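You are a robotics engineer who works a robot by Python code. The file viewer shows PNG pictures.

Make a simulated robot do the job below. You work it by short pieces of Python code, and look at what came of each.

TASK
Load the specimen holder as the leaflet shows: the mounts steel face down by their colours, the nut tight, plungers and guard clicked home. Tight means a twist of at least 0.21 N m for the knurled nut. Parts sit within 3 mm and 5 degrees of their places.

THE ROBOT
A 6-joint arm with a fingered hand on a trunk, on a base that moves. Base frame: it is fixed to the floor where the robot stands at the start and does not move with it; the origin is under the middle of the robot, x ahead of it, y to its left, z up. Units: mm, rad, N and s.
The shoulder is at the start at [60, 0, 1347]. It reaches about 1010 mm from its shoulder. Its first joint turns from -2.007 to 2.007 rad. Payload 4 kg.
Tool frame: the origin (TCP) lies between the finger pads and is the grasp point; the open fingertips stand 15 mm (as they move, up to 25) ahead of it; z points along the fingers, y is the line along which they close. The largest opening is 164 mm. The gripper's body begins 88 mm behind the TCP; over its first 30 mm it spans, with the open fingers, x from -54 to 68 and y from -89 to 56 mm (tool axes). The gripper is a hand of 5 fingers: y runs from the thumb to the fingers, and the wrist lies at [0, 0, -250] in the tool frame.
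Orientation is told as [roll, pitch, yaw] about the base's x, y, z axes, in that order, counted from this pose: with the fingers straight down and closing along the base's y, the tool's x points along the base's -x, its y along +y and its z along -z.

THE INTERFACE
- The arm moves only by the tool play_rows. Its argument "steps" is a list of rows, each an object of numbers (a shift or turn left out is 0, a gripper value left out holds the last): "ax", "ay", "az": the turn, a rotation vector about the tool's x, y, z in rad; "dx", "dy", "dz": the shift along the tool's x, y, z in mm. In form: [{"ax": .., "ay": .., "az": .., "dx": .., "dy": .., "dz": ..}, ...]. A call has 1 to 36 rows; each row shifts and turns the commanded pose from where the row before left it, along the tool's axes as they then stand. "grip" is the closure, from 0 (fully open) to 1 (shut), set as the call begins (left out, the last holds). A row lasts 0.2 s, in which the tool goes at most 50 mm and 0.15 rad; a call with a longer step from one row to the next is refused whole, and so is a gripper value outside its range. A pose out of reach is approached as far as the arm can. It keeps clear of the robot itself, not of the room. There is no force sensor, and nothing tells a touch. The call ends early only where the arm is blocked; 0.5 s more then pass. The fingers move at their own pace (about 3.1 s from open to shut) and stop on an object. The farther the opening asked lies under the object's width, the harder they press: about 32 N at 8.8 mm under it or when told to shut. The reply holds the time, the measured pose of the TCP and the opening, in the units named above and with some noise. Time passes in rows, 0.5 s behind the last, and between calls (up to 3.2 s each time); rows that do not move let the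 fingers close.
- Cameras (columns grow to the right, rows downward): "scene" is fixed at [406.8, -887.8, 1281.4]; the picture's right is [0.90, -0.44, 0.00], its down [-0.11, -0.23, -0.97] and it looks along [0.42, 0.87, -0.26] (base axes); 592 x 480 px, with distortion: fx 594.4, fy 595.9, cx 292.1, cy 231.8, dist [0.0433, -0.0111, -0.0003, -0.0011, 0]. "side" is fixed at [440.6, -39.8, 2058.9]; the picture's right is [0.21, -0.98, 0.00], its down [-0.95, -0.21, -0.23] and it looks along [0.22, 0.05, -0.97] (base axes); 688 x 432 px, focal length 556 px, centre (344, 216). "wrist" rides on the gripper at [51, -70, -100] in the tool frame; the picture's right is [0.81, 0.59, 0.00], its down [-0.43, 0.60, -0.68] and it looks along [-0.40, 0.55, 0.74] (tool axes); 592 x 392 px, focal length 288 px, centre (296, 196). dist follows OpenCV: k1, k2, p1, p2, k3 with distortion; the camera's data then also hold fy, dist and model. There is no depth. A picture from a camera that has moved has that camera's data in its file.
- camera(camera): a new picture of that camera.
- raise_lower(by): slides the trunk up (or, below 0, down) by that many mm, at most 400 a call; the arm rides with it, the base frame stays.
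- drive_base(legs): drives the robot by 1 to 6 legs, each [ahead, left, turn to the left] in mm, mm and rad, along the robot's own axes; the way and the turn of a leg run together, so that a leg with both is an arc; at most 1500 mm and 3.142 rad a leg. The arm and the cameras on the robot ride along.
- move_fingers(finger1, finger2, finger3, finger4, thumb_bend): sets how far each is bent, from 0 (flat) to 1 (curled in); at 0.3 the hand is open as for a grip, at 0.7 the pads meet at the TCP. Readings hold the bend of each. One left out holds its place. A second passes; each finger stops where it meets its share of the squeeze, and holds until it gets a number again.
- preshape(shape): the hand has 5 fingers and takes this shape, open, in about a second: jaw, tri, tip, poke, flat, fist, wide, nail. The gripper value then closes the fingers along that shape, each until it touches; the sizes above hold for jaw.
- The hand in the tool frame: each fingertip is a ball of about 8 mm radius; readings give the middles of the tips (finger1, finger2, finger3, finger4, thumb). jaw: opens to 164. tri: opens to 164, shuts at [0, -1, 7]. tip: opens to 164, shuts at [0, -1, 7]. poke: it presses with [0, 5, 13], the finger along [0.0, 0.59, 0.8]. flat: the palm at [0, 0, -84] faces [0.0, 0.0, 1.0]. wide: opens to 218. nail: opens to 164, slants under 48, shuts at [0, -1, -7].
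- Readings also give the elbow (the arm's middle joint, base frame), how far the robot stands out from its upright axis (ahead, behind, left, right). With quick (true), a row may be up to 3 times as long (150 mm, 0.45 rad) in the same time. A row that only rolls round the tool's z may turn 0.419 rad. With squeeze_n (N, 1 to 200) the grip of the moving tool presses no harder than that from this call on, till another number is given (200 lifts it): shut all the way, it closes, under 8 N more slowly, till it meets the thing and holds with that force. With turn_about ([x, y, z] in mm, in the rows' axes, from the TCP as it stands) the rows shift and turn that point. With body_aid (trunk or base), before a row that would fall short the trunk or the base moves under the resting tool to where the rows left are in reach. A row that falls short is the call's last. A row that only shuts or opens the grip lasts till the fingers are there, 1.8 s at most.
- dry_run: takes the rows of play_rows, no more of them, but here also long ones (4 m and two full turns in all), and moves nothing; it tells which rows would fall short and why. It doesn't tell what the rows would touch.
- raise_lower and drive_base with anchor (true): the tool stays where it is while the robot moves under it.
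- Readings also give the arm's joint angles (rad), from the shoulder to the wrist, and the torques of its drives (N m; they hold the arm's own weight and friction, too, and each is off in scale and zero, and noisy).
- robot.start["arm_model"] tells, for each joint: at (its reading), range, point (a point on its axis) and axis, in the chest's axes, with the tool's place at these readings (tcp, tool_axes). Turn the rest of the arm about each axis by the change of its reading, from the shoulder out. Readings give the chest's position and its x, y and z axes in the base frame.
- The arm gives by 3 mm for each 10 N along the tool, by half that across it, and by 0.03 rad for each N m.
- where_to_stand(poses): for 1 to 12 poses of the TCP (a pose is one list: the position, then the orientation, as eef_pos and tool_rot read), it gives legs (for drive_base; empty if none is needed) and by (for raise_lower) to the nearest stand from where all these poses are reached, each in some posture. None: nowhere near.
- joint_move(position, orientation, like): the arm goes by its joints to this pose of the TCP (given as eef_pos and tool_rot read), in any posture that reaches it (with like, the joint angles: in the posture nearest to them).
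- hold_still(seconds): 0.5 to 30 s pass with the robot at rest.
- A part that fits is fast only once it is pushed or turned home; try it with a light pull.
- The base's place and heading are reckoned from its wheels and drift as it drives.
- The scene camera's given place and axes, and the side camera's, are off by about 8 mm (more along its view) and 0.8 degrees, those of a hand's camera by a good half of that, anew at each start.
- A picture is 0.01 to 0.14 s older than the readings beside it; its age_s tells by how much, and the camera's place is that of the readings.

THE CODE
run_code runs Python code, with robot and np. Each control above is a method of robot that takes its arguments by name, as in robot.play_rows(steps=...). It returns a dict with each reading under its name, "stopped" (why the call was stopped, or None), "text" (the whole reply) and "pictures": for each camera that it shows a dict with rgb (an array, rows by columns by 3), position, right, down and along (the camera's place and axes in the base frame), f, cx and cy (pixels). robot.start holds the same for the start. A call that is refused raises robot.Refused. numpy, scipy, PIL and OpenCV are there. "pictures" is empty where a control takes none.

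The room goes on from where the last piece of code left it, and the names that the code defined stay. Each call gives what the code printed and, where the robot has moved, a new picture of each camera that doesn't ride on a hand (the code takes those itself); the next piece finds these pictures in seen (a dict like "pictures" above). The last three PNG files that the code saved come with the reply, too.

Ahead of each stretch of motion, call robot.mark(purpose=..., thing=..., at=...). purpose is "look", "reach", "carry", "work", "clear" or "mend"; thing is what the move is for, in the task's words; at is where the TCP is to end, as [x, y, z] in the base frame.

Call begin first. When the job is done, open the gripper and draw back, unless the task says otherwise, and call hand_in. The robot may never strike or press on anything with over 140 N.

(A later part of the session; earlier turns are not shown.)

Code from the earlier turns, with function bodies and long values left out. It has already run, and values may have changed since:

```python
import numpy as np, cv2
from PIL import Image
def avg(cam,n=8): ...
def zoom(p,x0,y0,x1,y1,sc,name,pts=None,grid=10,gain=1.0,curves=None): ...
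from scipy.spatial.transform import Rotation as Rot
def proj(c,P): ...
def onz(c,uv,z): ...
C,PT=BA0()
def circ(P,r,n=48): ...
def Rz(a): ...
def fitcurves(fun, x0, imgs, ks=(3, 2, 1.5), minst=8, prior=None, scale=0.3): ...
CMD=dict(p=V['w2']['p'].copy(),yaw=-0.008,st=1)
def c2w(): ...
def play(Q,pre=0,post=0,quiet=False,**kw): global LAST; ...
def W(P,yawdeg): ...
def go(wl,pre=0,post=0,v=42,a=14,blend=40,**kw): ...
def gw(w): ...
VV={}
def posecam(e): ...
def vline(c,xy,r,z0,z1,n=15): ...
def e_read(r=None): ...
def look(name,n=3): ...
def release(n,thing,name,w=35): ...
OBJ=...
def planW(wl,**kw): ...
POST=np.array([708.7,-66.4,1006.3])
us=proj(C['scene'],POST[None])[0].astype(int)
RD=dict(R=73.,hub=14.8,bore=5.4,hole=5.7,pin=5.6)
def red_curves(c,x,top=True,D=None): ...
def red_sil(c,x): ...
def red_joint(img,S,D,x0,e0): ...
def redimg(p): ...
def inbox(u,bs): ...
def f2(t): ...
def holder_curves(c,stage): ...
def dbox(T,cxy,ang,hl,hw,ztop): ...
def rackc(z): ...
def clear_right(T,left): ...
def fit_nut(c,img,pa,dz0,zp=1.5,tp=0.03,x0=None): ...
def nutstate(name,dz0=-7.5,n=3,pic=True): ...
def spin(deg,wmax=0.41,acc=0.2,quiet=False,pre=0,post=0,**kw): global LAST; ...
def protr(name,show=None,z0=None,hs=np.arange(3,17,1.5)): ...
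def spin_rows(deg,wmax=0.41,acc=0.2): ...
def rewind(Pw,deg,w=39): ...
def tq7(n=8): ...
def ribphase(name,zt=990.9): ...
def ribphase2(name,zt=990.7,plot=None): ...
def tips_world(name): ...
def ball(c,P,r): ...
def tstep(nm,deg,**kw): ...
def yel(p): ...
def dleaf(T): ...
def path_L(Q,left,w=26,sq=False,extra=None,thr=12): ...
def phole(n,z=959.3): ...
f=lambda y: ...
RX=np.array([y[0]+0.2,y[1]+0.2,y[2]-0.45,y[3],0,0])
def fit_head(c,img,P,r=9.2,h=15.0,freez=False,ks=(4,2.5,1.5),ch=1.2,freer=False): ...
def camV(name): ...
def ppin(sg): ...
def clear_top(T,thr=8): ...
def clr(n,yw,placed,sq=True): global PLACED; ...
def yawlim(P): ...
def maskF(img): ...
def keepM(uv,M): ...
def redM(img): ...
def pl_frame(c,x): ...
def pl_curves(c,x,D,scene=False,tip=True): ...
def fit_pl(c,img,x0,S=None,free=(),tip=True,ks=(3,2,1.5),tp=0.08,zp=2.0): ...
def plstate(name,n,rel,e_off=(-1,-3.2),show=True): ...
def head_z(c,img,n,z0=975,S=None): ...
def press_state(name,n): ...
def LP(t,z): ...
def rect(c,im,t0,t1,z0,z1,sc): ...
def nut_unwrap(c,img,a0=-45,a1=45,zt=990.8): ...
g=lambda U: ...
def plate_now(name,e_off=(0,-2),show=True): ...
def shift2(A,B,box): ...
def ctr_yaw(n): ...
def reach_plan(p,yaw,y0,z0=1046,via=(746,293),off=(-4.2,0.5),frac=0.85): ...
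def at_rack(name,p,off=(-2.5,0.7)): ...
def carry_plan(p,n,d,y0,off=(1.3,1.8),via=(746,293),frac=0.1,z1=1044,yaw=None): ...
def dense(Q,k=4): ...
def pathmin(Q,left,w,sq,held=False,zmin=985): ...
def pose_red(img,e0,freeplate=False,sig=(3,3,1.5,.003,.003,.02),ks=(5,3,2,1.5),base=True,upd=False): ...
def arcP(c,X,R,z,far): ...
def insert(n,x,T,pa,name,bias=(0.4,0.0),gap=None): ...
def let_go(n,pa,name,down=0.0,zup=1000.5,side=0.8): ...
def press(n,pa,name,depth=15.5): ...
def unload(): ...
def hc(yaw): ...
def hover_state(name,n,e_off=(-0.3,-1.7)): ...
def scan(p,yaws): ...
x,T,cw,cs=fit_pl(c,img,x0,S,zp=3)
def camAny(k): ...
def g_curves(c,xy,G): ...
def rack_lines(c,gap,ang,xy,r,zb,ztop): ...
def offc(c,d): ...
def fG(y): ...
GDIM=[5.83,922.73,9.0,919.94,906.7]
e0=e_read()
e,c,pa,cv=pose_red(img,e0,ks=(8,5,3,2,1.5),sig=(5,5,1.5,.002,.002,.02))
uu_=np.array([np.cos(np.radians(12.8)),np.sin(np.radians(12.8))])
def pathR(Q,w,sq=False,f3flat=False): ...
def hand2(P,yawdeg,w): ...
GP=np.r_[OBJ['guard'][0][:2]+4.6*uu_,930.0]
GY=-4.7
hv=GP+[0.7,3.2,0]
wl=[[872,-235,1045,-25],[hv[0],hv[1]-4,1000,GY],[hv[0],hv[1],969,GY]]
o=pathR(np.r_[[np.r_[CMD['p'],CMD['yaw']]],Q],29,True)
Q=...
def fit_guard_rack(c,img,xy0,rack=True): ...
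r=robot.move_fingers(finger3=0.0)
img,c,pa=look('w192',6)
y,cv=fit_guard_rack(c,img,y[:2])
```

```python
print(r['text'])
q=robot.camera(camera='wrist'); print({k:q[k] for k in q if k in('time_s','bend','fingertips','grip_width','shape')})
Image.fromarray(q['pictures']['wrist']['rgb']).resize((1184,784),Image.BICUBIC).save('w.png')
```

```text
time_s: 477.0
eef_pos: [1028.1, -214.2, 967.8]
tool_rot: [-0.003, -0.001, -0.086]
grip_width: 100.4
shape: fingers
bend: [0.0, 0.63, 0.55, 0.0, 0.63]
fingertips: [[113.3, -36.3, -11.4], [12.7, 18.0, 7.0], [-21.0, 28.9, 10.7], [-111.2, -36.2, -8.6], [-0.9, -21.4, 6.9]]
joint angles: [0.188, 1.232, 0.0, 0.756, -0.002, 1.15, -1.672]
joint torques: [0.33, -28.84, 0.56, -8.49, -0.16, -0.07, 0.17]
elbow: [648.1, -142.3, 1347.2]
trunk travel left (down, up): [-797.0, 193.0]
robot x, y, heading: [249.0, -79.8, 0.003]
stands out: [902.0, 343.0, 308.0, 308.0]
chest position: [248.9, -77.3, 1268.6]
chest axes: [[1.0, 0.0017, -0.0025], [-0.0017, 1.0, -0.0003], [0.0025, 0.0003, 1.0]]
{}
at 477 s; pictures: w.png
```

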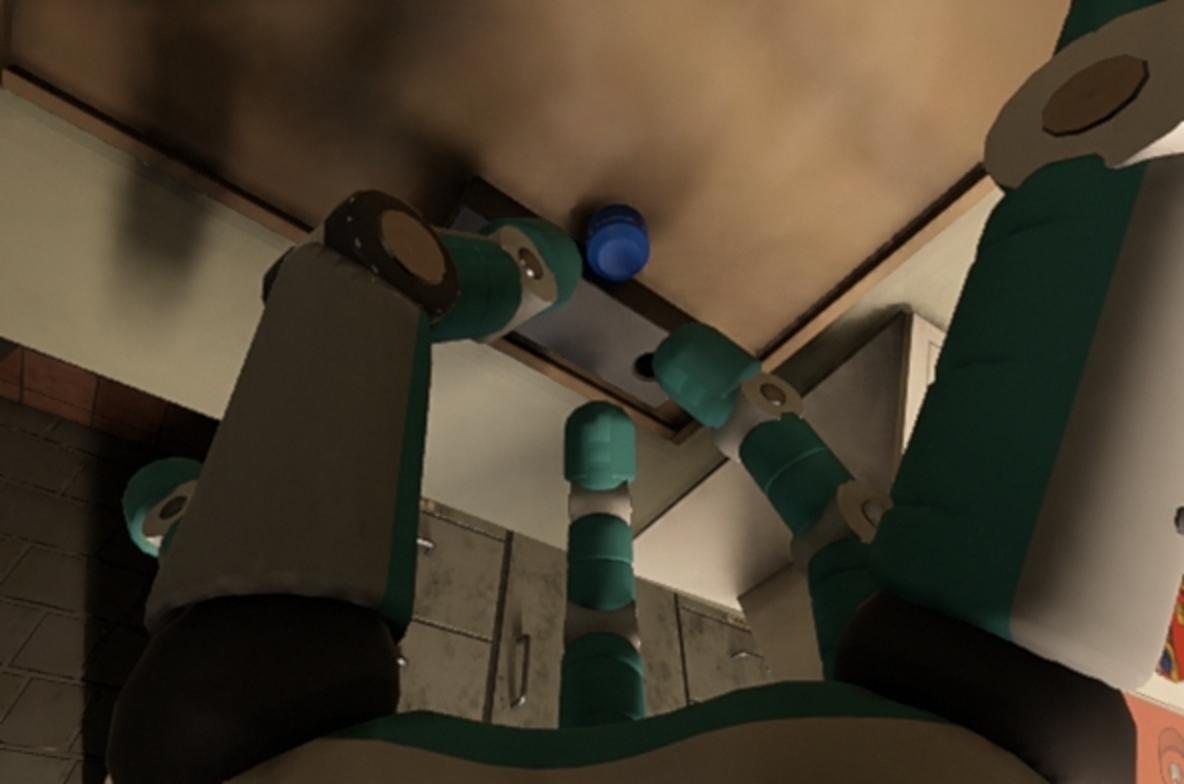

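```python
pc,yc=c2w(); d=np.r_[y[:2]+4.4*uu_-pa[:2],0]; print(d)
r=play([W(pc+0.5*d+[0,0,-1.5],GY),W(pc+d+[0,0,-4],GY)],squeeze_n=12)
print(r['bend'],r['shape'],r['fingertips'])
```

```text
[-2.72460571  0.96162734  0.        ]
t 477.9 rows 2 cmd(w) [1022.7 -209.8  965. ] -4.7 read-cmd [ 0.8 -0.  -0.5] [-0.003 -0.001] -0.003 w 100.4 tq [0.42, -28.74, 0.59, -8.86, -0.15, -0.04, 0.18]
[0.0, 0.63, 0.45, 0.0, 0.63] fingers [[113.3, -36.3, -11.4], [12.7, 18.0, 7.0], [-32.7, 44.8, 12.8], [-111.2, -36.2, -8.6], [-0.9, -21.4, 6.9]]
at 478 s; pictures: scene, side
```

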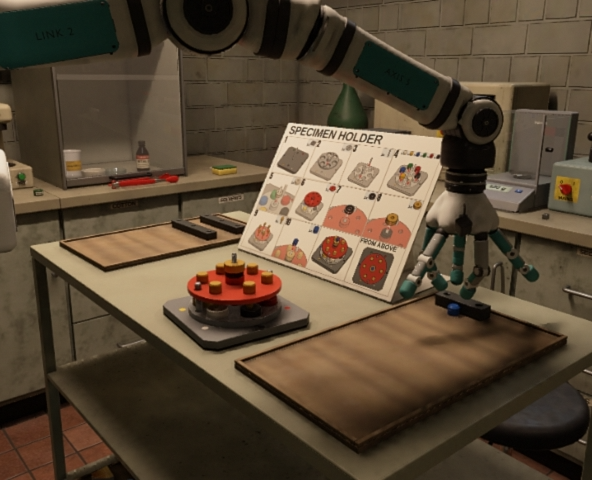

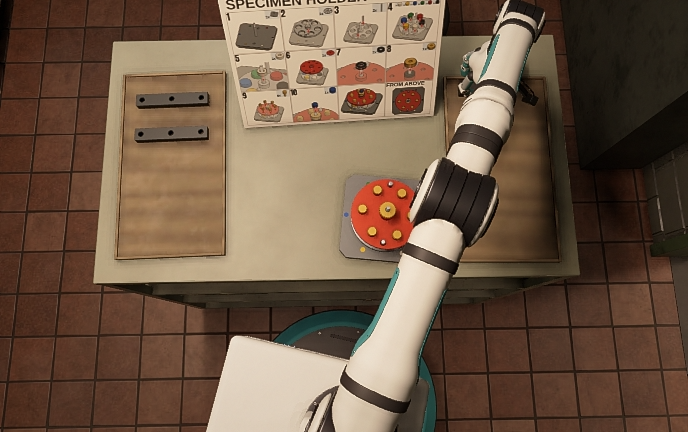

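```python
img,c,pa=look('w193',6)
y,cv=fit_guard_rack(c,img,y[:2]); vv_=np.array([-uu_[1],uu_[0]])
def rel_g(pa,y): dd=pa[:2]-y[:2]; print('pa',pa.round(2),'along u',(dd@uu_).round(2),'across',(dd@vv_).round(2),'height over floor',(pa[2]-906.7-y[2]).round(2))
rel_g(pa,y)
pc,yc=c2w(); d=np.r_[y[:2]+3.8*uu_-pa[:2],0]; dz=930.6+y[2]-pa[2]
r=go([[*(pc+d)[:2],pc[2]-8,GY],[*(pc+d)[:2],pc[2]+dz,GY]],v=4.2,a=2.5,blend=3)
print(r['bend'],r['fingertips'])
img,c,pa=look('w194',6)
y,cv=fit_guard_rack(c,img,y[:2]); rel_g(pa,y)
zoom(img,220,90,390,250,6,'a.png',gain=1.6,curves=cv)
S=avg('scene',16); u=proj(C['scene'],np.array([[1020.3,-214.5,915.]]))[0].astype(int); zoom(S,u[0]-45,u[1]-40,u[0]+45,u[1]+20,11,'b.png',gain=1.6)
```

```text
guard [1020.35 -212.33    1.61] gap 0.65 ang 13.3 0.09 155
pa [1024.89 -210.36  963.22] along u 4.87 across 0.91 height over floor 54.91
t 480.2 rows 9 cmd(w) [1021.8 -210.9  934. ] -4.7 read-cmd [-0.5 -0.4 -0.8] [-0.003 -0.001] -0.003 w 100.4 tq [0.4, -29.43, 0.55, -8.24, -0.13, -0.17, 0.18]
[0.0, 0.63, 0.18, 0.0, 0.63] [[113.3, -36.3, -11.4], [12.7, 18.0, 7.0], [-60.9, 83.7, 0.2], [-111.5, -36.0, -10.3], [-0.9, -21.4, 6.9]]
guard [1019.54 -212.52    1.03] gap 0.6 ang 13.7 0.17 154
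pa [1022.7  -211.87  931.92] along u 3.23 across -0.06 height over floor 24.19
at 480 s; pictures: scene, side, a.png, b.png
```

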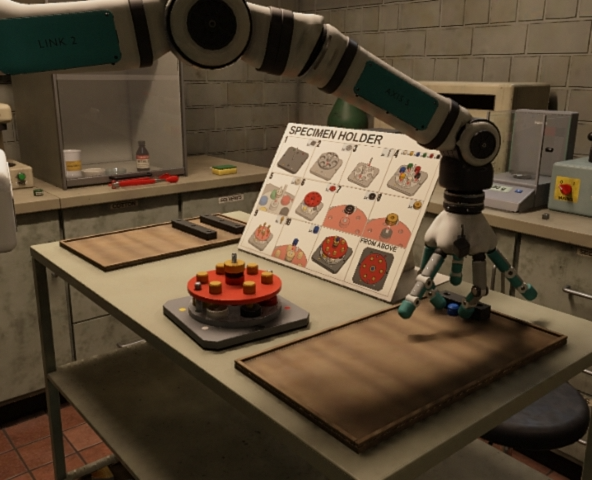

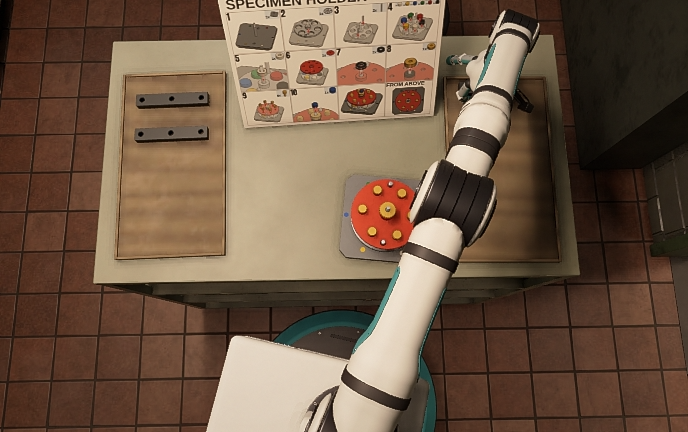

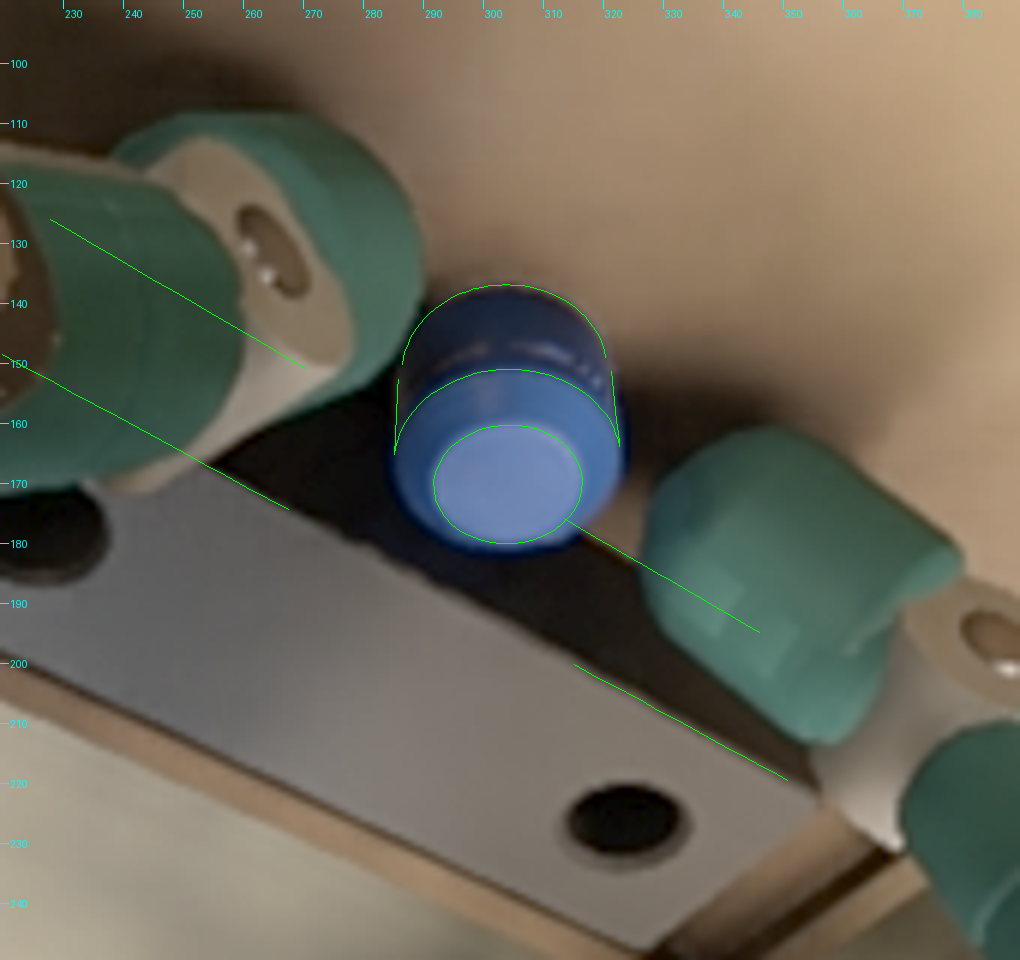

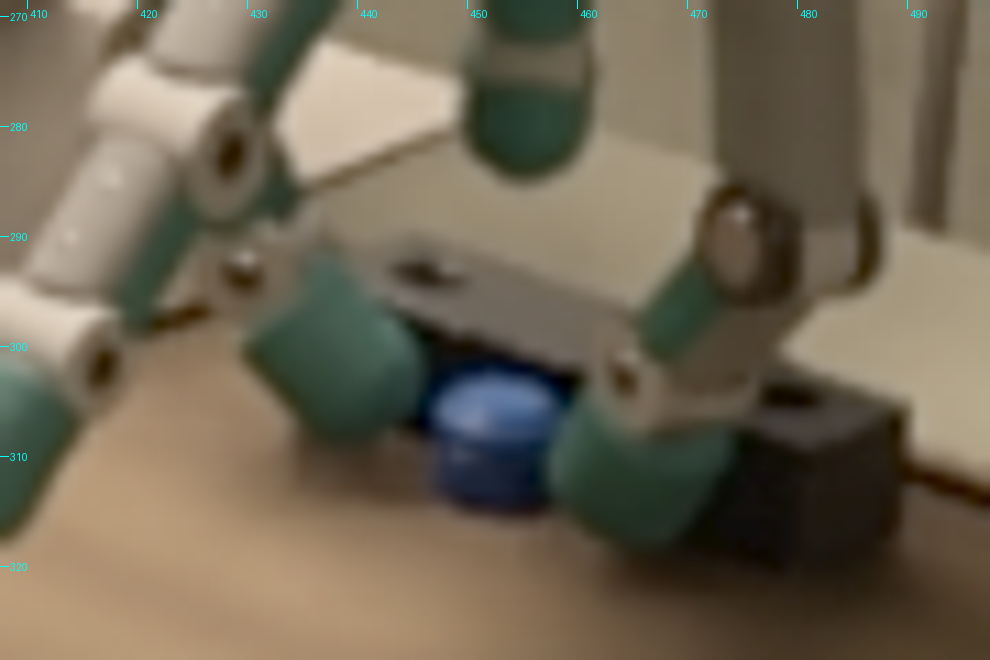

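```python
pc,yc=c2w()
r=play([W(pc+np.r_[0.7*uu_,-1.2],GY)],squeeze_n=8)
img,c,pa=look('w195',4); y,cv=fit_guard_rack(c,img,y[:2]); rel_g(pa,y)
r=robot.move_fingers(finger2=0.72,thumb_bend=0.72); LAST=r; print(r['bend'],r['fingertips'],r['joint torques'],np.array(r['eef_pos'])-CMD['p'])
img,c,pa=look('w196',6); y,cv=fit_guard_rack(c,img,y[:2]); rel_g(pa,y)
zoom(img,220,90,390,250,6,'a.png',gain=1.6,curves=cv)
S=avg('scene',16); zoom(S,u[0]-45,u[1]-40,u[0]+45,u[1]+20,11,'b.png',gain=1.6)
```

```text
t 480.9 rows 1 cmd(w) [1022.5 -210.8  932.8] -4.7 read-cmd [-0.8 -0.1 -0.5] [-0.003 -0.001] -0.003 w 100.4 tq [0.66, -28.35, 0.37, -8.7, -0.1, -0.19, 0.14]
guard [ 1.01983e+03 -2.12270e+02  6.50000e-01] gap 0.78 ang 13.8 0.18 154
pa [1023.1  -211.37  931.03] along u 3.39 across 0.16 height over floor 23.68
[0.0, 0.64, 0.02, 0.0, 0.68] [[113.3, -36.3, -11.4], [11.2, 16.1, 8.0], [-69.2, 95.2, -11.0], [-113.9, -36.6, -12.1], [-0.3, -11.7, 6.6]] [-0.21, -28.12, 0.57, -8.36, 0.04, -0.15, 0.17] [-0.90128889 -0.47427188 -0.06276109]
guard [1019.26 -209.94    2.45] gap -0.33 ang 13.5 0.22 137
pa [1023.   -211.77  931.43] along u 3.24 across -2.61 height over floor 22.27
at 482 s; pictures: scene, side, a.png, b.png
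```

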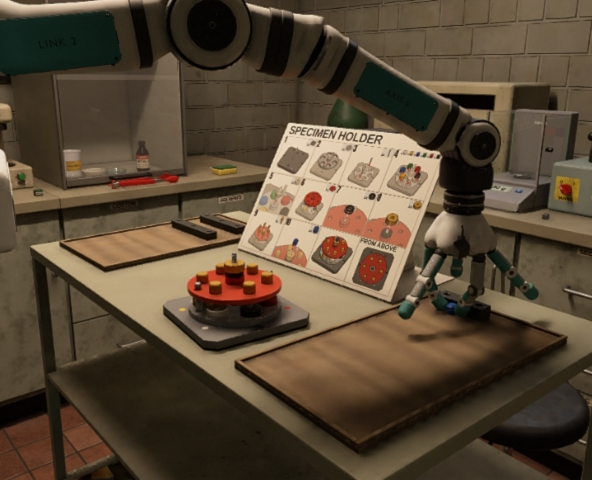

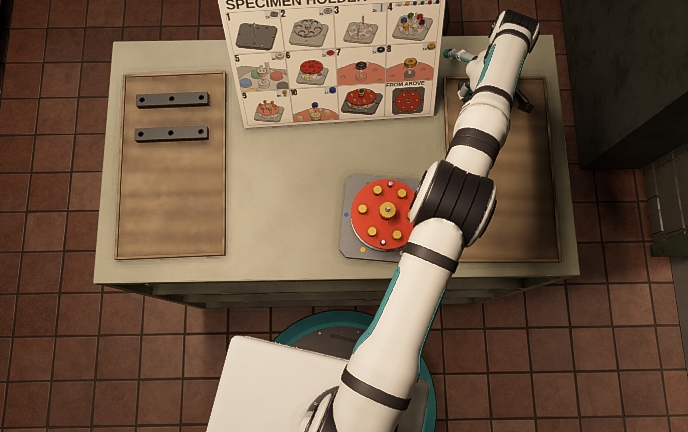

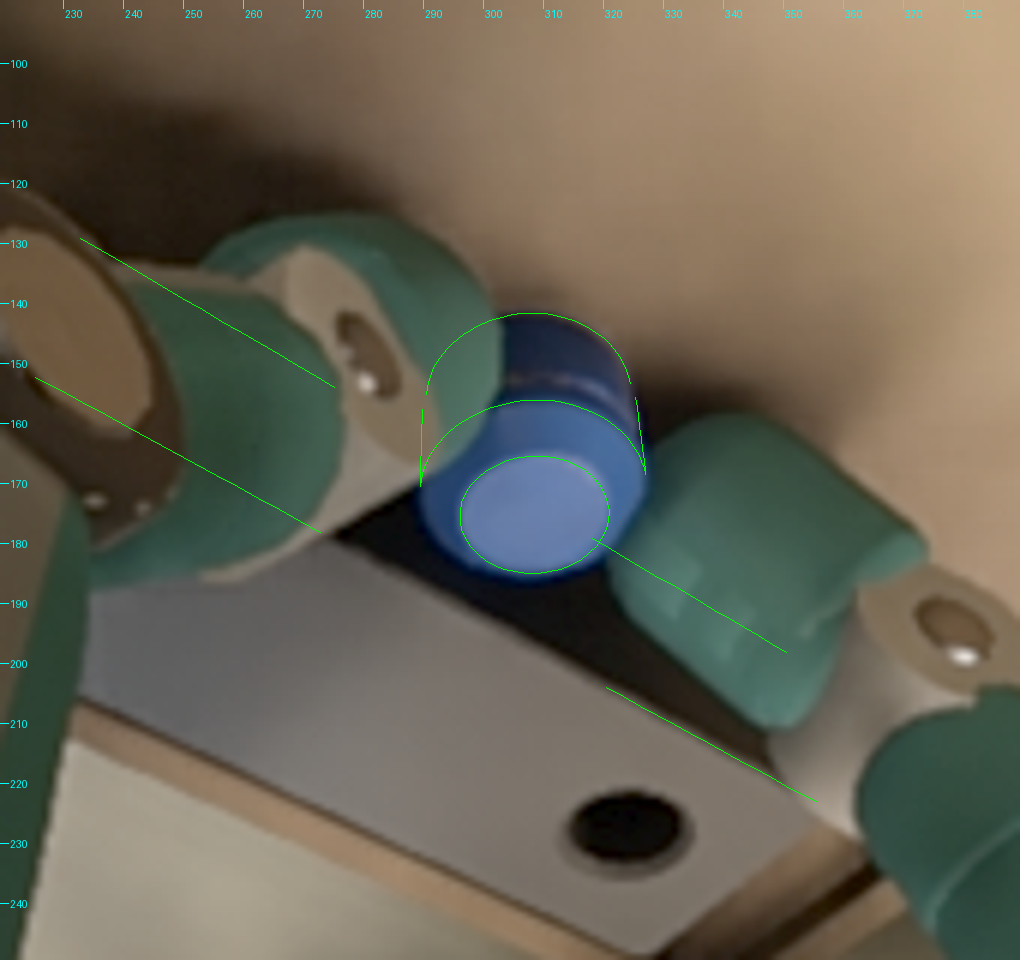

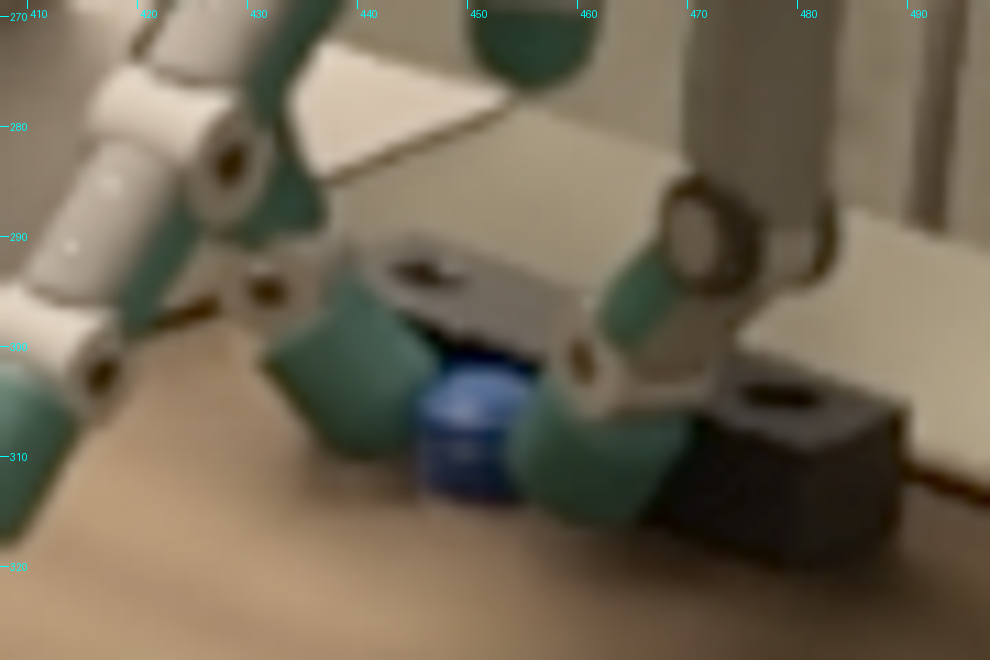

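```python
pc,yc=c2w()
robot.mark(purpose='carry',thing='blue guard',at=[float(POST[0]),float(POST[1]),1016.])
r=go([[*(pc[:2]-1.0*uu_),pc[2]+4,GY],[*(pc[:2]-7*uu_),pc[2]+14,GY]],v=7,a=3.5,blend=2)
print(r['bend'],r['fingertips'])
def gd_curves(c,x,scene=False):
    cc,M=pl_frame(c,x); rt,zt,rr,zs,zb=GDIM; o=np.zeros(2)
    L=[proj(cc,circ([0,0,0],rt,40)),proj(cc,arcP(cc,o,rr,zs-zt,False)),proj(cc,arcP(cc,o,rr-0.3,zb-zt+0.4,False))]+vline(cc,o,rr,zb-zt+2,zs-zt-1,8)
    if not scene: L.append(proj(cc,arcP(cc,o,rr,zs-zt,True)))
    return L
def blueM(img):
    a=img['rgb'].astype(float); return a[...,2]>a[...,1]*1.12+1
def fit_gd(c,img,x0,S=None,zp=2.0,tp=0.1):
    def FM(im,k):
        a=im['rgb'].astype(float); m=(a[...,1]>a[...,0]*1.05+1)&~blueM(im); m=cv2.morphologyEx(m.astype(np.uint8),cv2.MORPH_OPEN,np.ones((3,3),np.uint8)); return cv2.dilate(m,np.ones((k,k),np.uint8))>0
    Mf=FM(img,5); Ms=FM(S,3) if S is not None else None
    def f(y):
        L=gd_curves(c,y); out=[(0,u,keepM(u,Mf) if i not in (0,) else None,None) for i,u in enumerate(L[:5])]
        if S is not None: out+=[(1,u,keepM(u,Ms),None) for u in gd_curves(C['scene'],y,True)[2:3]]
        return out
    y,inf=fitcurves(f,x0,[img]+([S] if S is not None else []),ks=(4,2.5,1.5),minst=4,prior=lambda y:np.r_[(y[:2]-x0[:2])/5,(y[2]-x0[2])/zp,y[3:5]/tp])
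    ax=Rot.from_rotvec([y[3],y[4],0]).as_matrix()[:,2]; B=y[:3]-16.03*ax
    print('top',y[:3].round(2),'axis',ax[:2].round(3),'bottom',B.round(2),inf['med'],inf['n']); return y,B,gd_curves(c,y)
img,c,pa=look('w197',8)
x0=np.r_[onz(c,np.array([308.5,175.3]),pa[2]-7.3),0,0]
x,B,cv=fit_gd(c,img,x0); print('top-pa',(x[:3]-pa).round(2))
zoom(img,250,110,370,220,8,'a.png',gain=1.6,curves=cv)
S=avg('scene',16); zoom(S,u[0]-45,u[1]-45,u[0]+45,u[1]+15,11,'b.png',gain=1.6)
```

```text
t 483.7 rows 5 cmd(w) [1015.7 -212.3  946.8] -4.7 read-cmd [-0.6 -0.1 -0.5] [-0.003 -0.001] -0.003 w 102.3 tq [0.54, -28.05, 0.37, -8.48, -0.15, -0.14, 0.15]
[0.0, 0.63, 0.02, 0.0, 0.69] [[113.3, -36.3, -11.4], [12.5, 16.0, 8.8], [-69.2, 95.2, -11.0], [-113.9, -36.6, -12.1], [-0.4, -10.7, 7.0]]
top [1012.25 -210.24  938.43] axis [-0.016  0.053] bottom [1012.51 -211.09  922.42] 0.17 101
top-pa [-4.25  2.73 -6.6 ]
at 484 s; pictures: scene, side, a.png, b.png
```

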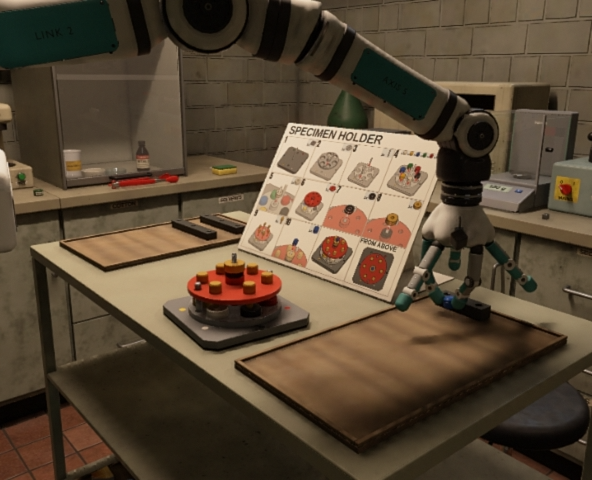

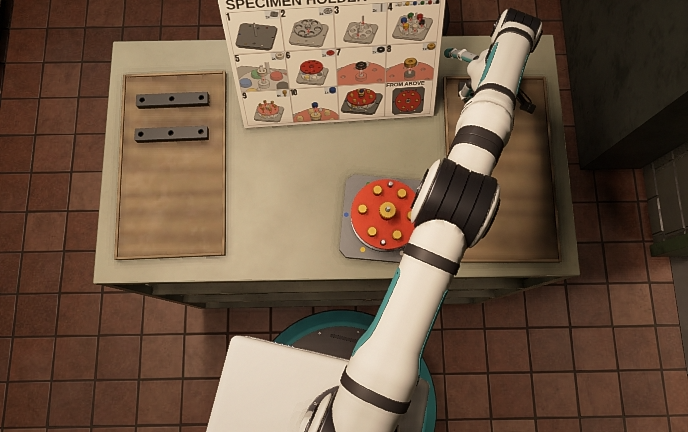

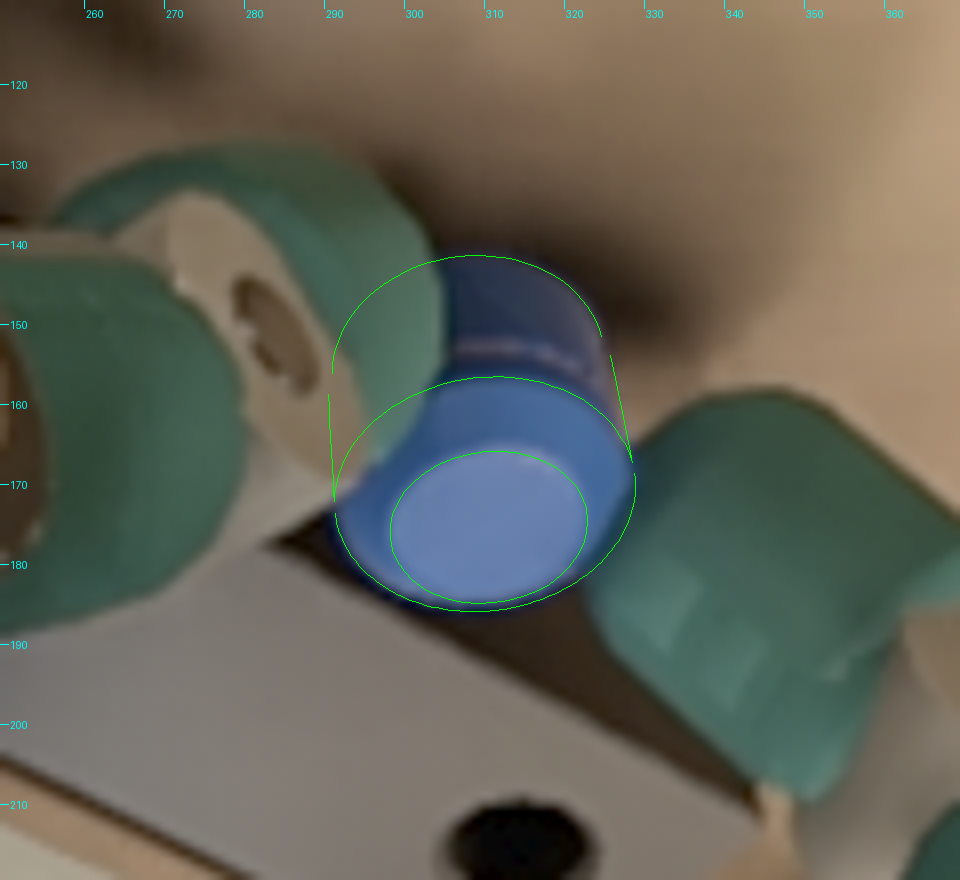

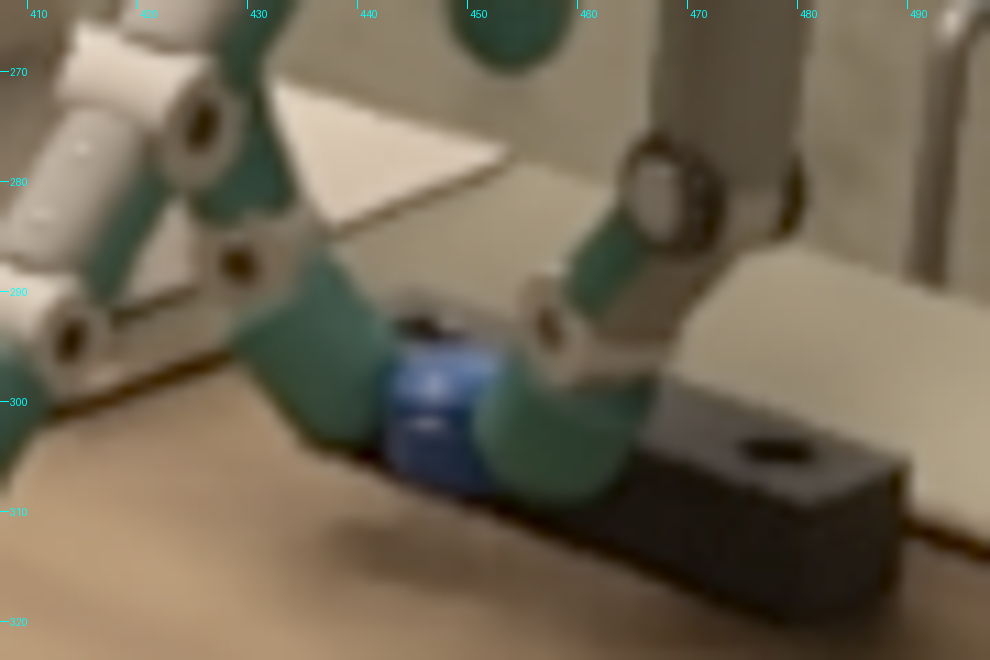

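```python
rel=x[:3]-pa; PYAW=30.0; relP=Rz(np.radians(PYAW-GY))@rel
pc,yc=c2w(); t=POST[:2]-relP[:2]+[0.3,1.2]; zt=1006.3+8+16-rel[2]+1.0
wl=[[pc[0]-12,pc[1]-8,985,GY],[860,-245,1035,GY+5],[t[0],t[1],zt+20,PYAW],[t[0],t[1],zt,PYAW]]
Q=planW(wl,v=40,a=9,blend=[25,70,12]); print(len(Q),t,zt); o=pathR(np.r_[[np.r_[CMD['p'],CMD['yaw']]],Q],18,f3flat=True)
assert o.get('leaf',(99,))[0]>25
r=play(Q); print(r['bend'],r['fingertips'])
img,c,pa=look('w198',8); e0=e_read(); e0[:2]+=(-1,-0.5); e0[5]=-0.008
e,c,pa,cv=pose_red(img,e0,ks=(6,4,3,2,1.5)); VV['w198']['e']=e
S=avg('scene',20)
x,B,cw=fit_gd(c,img,np.r_[pa+relP,0,0]); print('top-pa',(x[:3]-pa).round(2),'bottom-post',(B-POST).round(2))
zoom(img,250,90,370,220,7,'a.png',gain=1.5,curves=cw+[proj(c,circ(POST,3.07)),proj(c,circ([POST[0],POST[1],990.8],4.78))])
zoom(S,us[0]-22,us[1]-28,us[0]+22,us[1]+18,18,'s.png',gain=1.6,curves=gd_curves(C['scene'],x,True)+vline(C['scene'],POST[:2],4,992,1005.4)+[proj(C['scene'],circ(POST,3.07))])
zoom(img,160,0,460,300,3,'b.png',curves=cv,gain=1.3)
```

```text
15 [714.04898973 -65.02519767] 1037.896557912965
{'leaf': (20.3, (953, -229, 1003), -3), 'rack': (11.2, (1016, -212, 947), -5), 'guard': (5.0, (1016, -212, 947), -5), 'post': (12.8, (714, -65, 1038), 30)}
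Traceback (most recent call last):
  File "code234", line 5, in <module>
    assert o.get('leaf',(99,))[0]>25
           ^^^^^^^^^^^^^^^^^^^^^^^^^
AssertionError
at 484 s; pictures: scene, side
```

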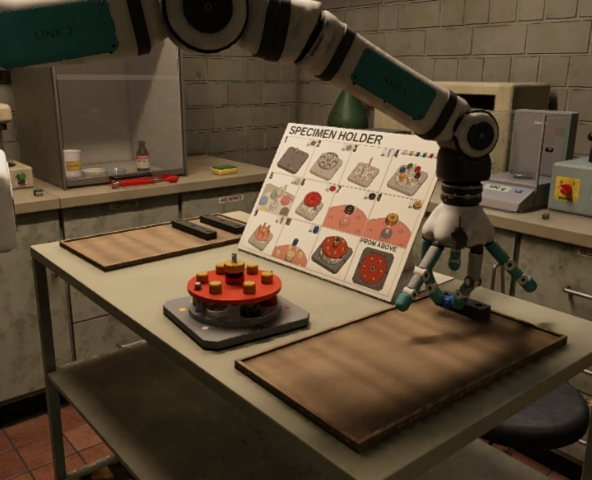

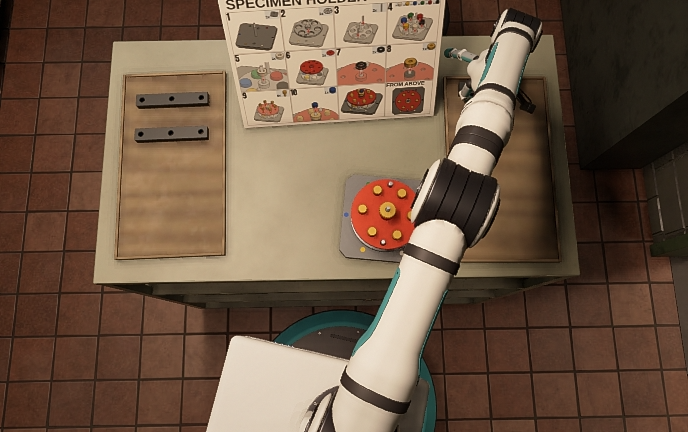

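```python
wl=[[pc[0]-12,pc[1]-12,985,GY],[855,-268,1035,GY],[t[0],t[1],zt+20,PYAW],[t[0],t[1],zt,PYAW]]
Q=planW(wl,v=40,a=9,blend=[25,70,12]); print(len(Q),t,zt); o=pathR(np.r_[[np.r_[CMD['p'],CMD['yaw']]],Q],18,f3flat=True)
assert o.get('leaf',(99,))[0]>25
r=play(Q); print(r['bend'],r['fingertips'])
img,c,pa=look('w198',8); e0=e_read(); e0[:2]+=(-1,-0.5); e0[5]=-0.008
e,c,pa,cv=pose_red(img,e0,ks=(6,4,3,2,1.5)); VV['w198']['e']=e
S=avg('scene',20)
x,B,cw=fit_gd(c,img,np.r_[pa+relP,0,0]); print('top-pa',(x[:3]-pa).round(2),'bottom-post',(B-POST).round(2))
zoom(img,250,90,370,220,7,'a.png',gain=1.5,curves=cw+[proj(c,circ(POST,3.07)),proj(c,circ([POST[0],POST[1],990.8],4.78))])
zoom(S,us[0]-22,us[1]-28,us[0]+22,us[1]+18,18,'s.png',gain=1.6,curves=gd_curves(C['scene'],x,True)+vline(C['scene'],POST[:2],4,992,1005.4)+[proj(C['scene'],circ(POST,3.07))])
zoom(img,160,0,460,300,3,'b.png',curves=cv,gain=1.3)
```

```text
16 [714.04898973 -65.02519767] 1037.896557912965
{'leaf': (25.8, (1016, -212, 947), -5), 'rack': (11.2, (1016, -212, 947), -5), 'guard': (5.0, (1016, -212, 947), -5), 'post': (12.8, (714, -65, 1038), 30)}
t 487.5 rows 16 cmd(w) [ 714.   -65.  1037.9] 30.0 read-cmd [-0.9  0.9 -4.3] [0.005 0.002] -0.002 w 102.4 tq [0.58, -13.21, 0.55, -5.79, -0.07, -0.21, 0.16]
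[0.0, 0.63, 0.02, 0.0, 0.69] [[113.3, -36.3, -11.4], [12.5, 16.0, 8.8], [-69.2, 95.2, -11.0], [-113.9, -36.6, -12.1], [-0.4, -10.7, 7.0]]
pose e [-0.33 -0.89 -2.97] [ 0.0106 -0.0029 -0.0123] read [-0.5 -0.1 -5.6] plate 4.83 [708.35 -66.83] 0.16 139
top [ 708.87  -65.45 1027.81] axis [-0.095  0.046] bottom [ 710.39  -66.19 1011.87] 0.25 113
top-pa [-4.86  0.47 -7.11] bottom-post [1.69 0.21 5.57]
at 488 s; pictures: scene, side, a.png, s.png, b.png
```

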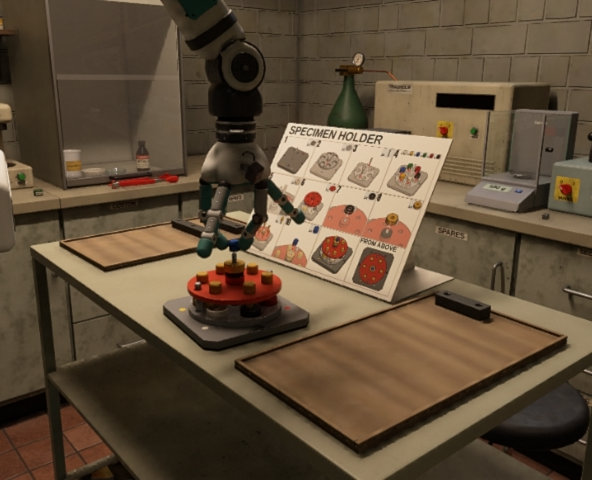

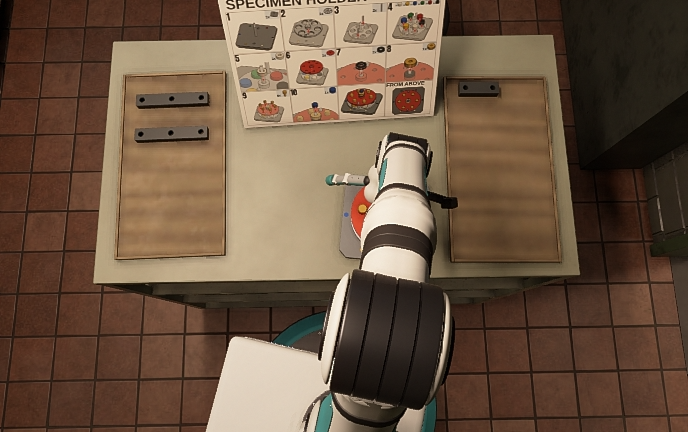

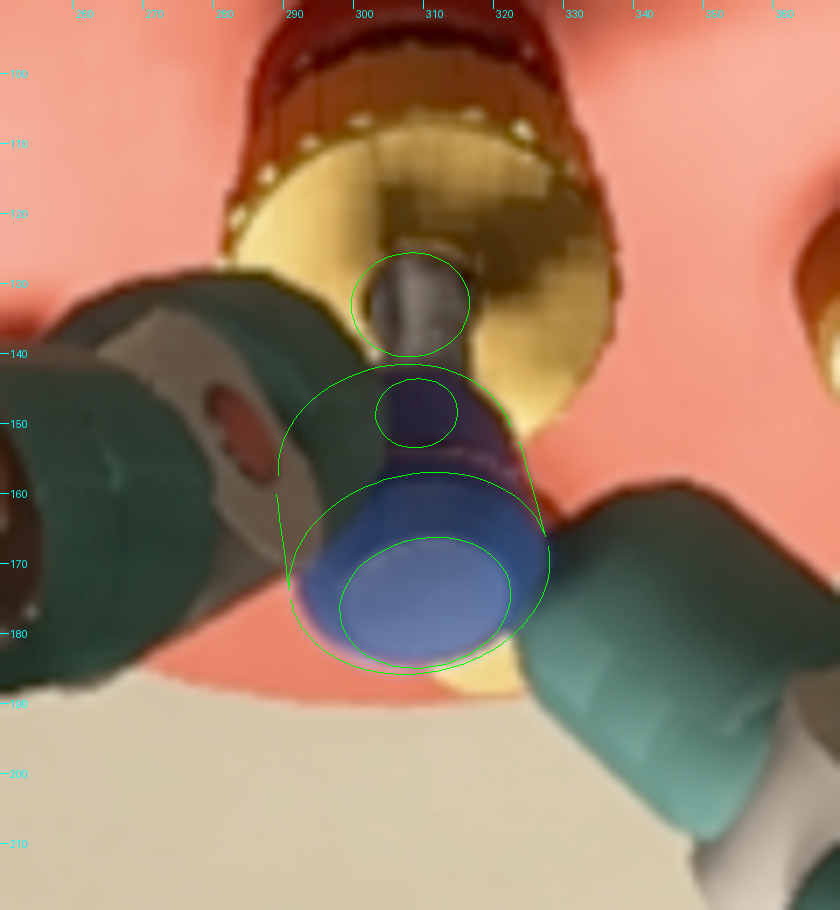

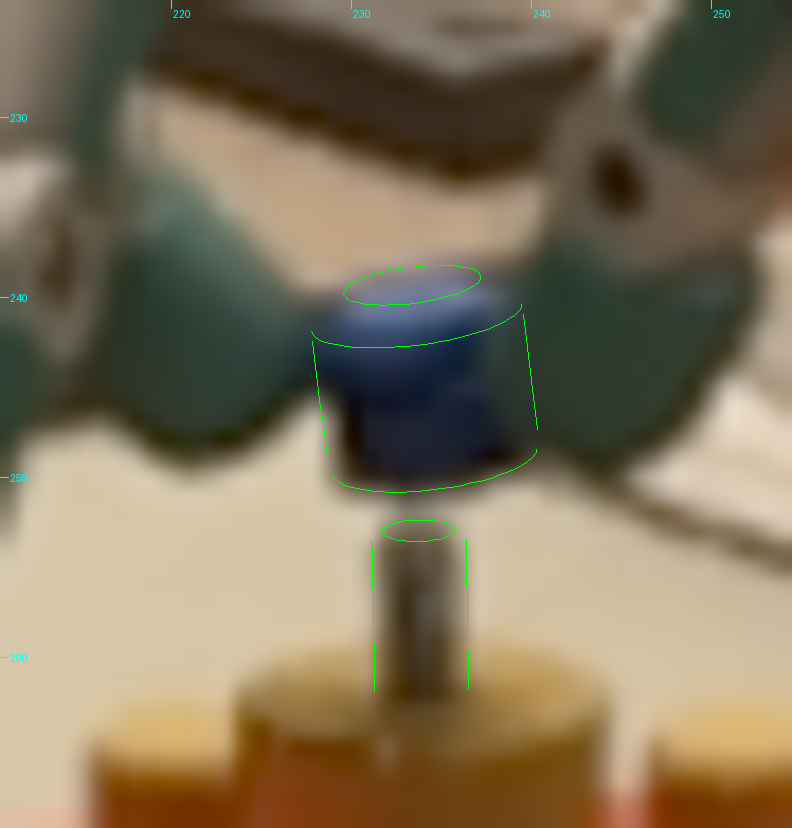

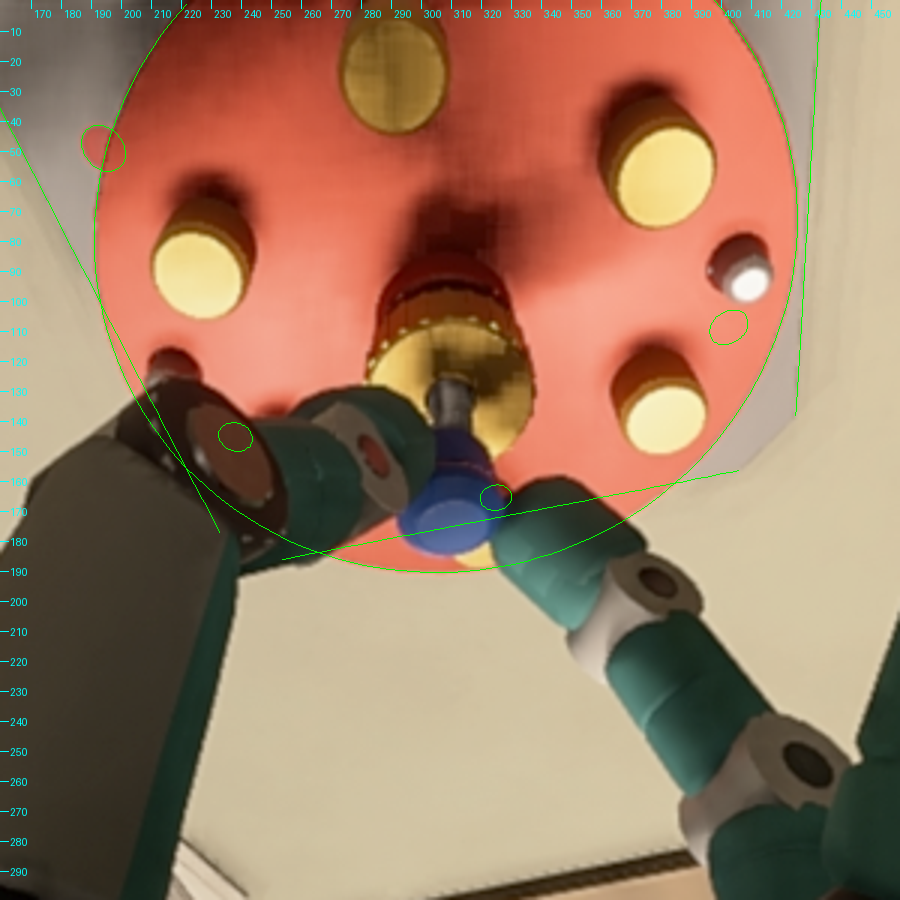

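```python
def lin(im,gm=2.2,sc=1.0): 
    q=dict(im); q['rgb']=255*sc*(im['rgb'].astype(float)/255)**gm; return q
def pose_top(img,e0,heads,post=True,ks=(3,2,1.5)):
    Mf=maskF(img)|cv2.dilate(blueM(img).astype(np.uint8),np.ones((5,5),np.uint8)).astype(bool); Mr=redM(img)
    def cur(y):
        c=posecam(y[:6]); L=[proj(c,circ(phole(n,974.25),8.2,40)) for n in heads]+[proj(c,arcP(c,RX,RD['R'],RX[2]-0.5,True))]
        if post: L+=vline(c,POST[:2],4.0,991.5,1004,12)+[proj(c,circ([POST[0]+y[6],POST[1]+y[7],990.8],15.2,72))]
        return L
    y0=np.r_[e0,0,0]; K=[keepM(u,Mf) for u in cur(y0)]; K[len(heads)]&=~keepM(cur(y0)[len(heads)],Mr)
    y,inf=fitcurves(lambda y:[(0,u,k,None) for u,k in zip(cur(y),K)],y0,[img],ks=ks,minst=5,prior=lambda y:(y-y0)/[3,3,2,.004,.004,.02,0.2,0.2])
    print('pose',y[:3].round(2),y[3:6].round(4),y[6:].round(2),inf['med'],inf['n']); e=y[:6]; return e,posecam(e),c2w()[0]+e[:3],cur(y)
e1=e.copy(); e1[3:5]=[0.003,0.001]
e,c,pa,cv=pose_top(img,e1,['mk','mw','my','mr']); VV['w198']['e']=e
zoom(img,190,0,440,220,4,'b.png',curves=cv,gain=1.2)
img=avg('wrist',16); S=avg('scene',40)
for nm,im,s_ in (('gamma',img,None),('gamma+scene',img,S)):
    x,B,cw=fit_gd(c,im,np.r_[pa+relP,0,0],S=s_); print(nm,'top-pa',(x[:3]-pa).round(2),'bottom-post',(B-POST).round(2))
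zoom(img,275,115,345,195,12,'a.png',gain=1.5,curves=cw+vline(c,POST[:2],4.0,991,1005.4)+[proj(c,circ(POST,3.07))])
a=S['rgb'][232:268,220:248].astype(float); bl=np.clip((a[...,2]-a[...,0])*4+128,0,255)
Image.fromarray(np.hstack([g(a),np.dstack([bl]*3).astype(np.uint8)])).resize((56*22,36*22),Image.BICUBIC).save('s.png')
```

```text
pose [ 0.48  0.07 -3.02] [ 0.0028  0.0045 -0.0098] [-0.48  0.55] 0.19 293
top [ 709.63  -64.58 1027.83] axis [-0.087  0.052] bottom [ 711.02  -65.42 1011.89] 0.22 111
gamma top-pa [-4.9   0.37 -7.04] bottom-post [2.32 0.98 5.59]
top [ 709.61  -63.63 1026.56] axis [-0.088  0.054] bottom [ 711.01  -64.49 1010.62] 0.2 145
gamma+scene top-pa [-4.93  1.32 -8.31] bottom-post [2.31 1.91 4.32]
at 488 s; pictures: b.png, a.png, s.png
```

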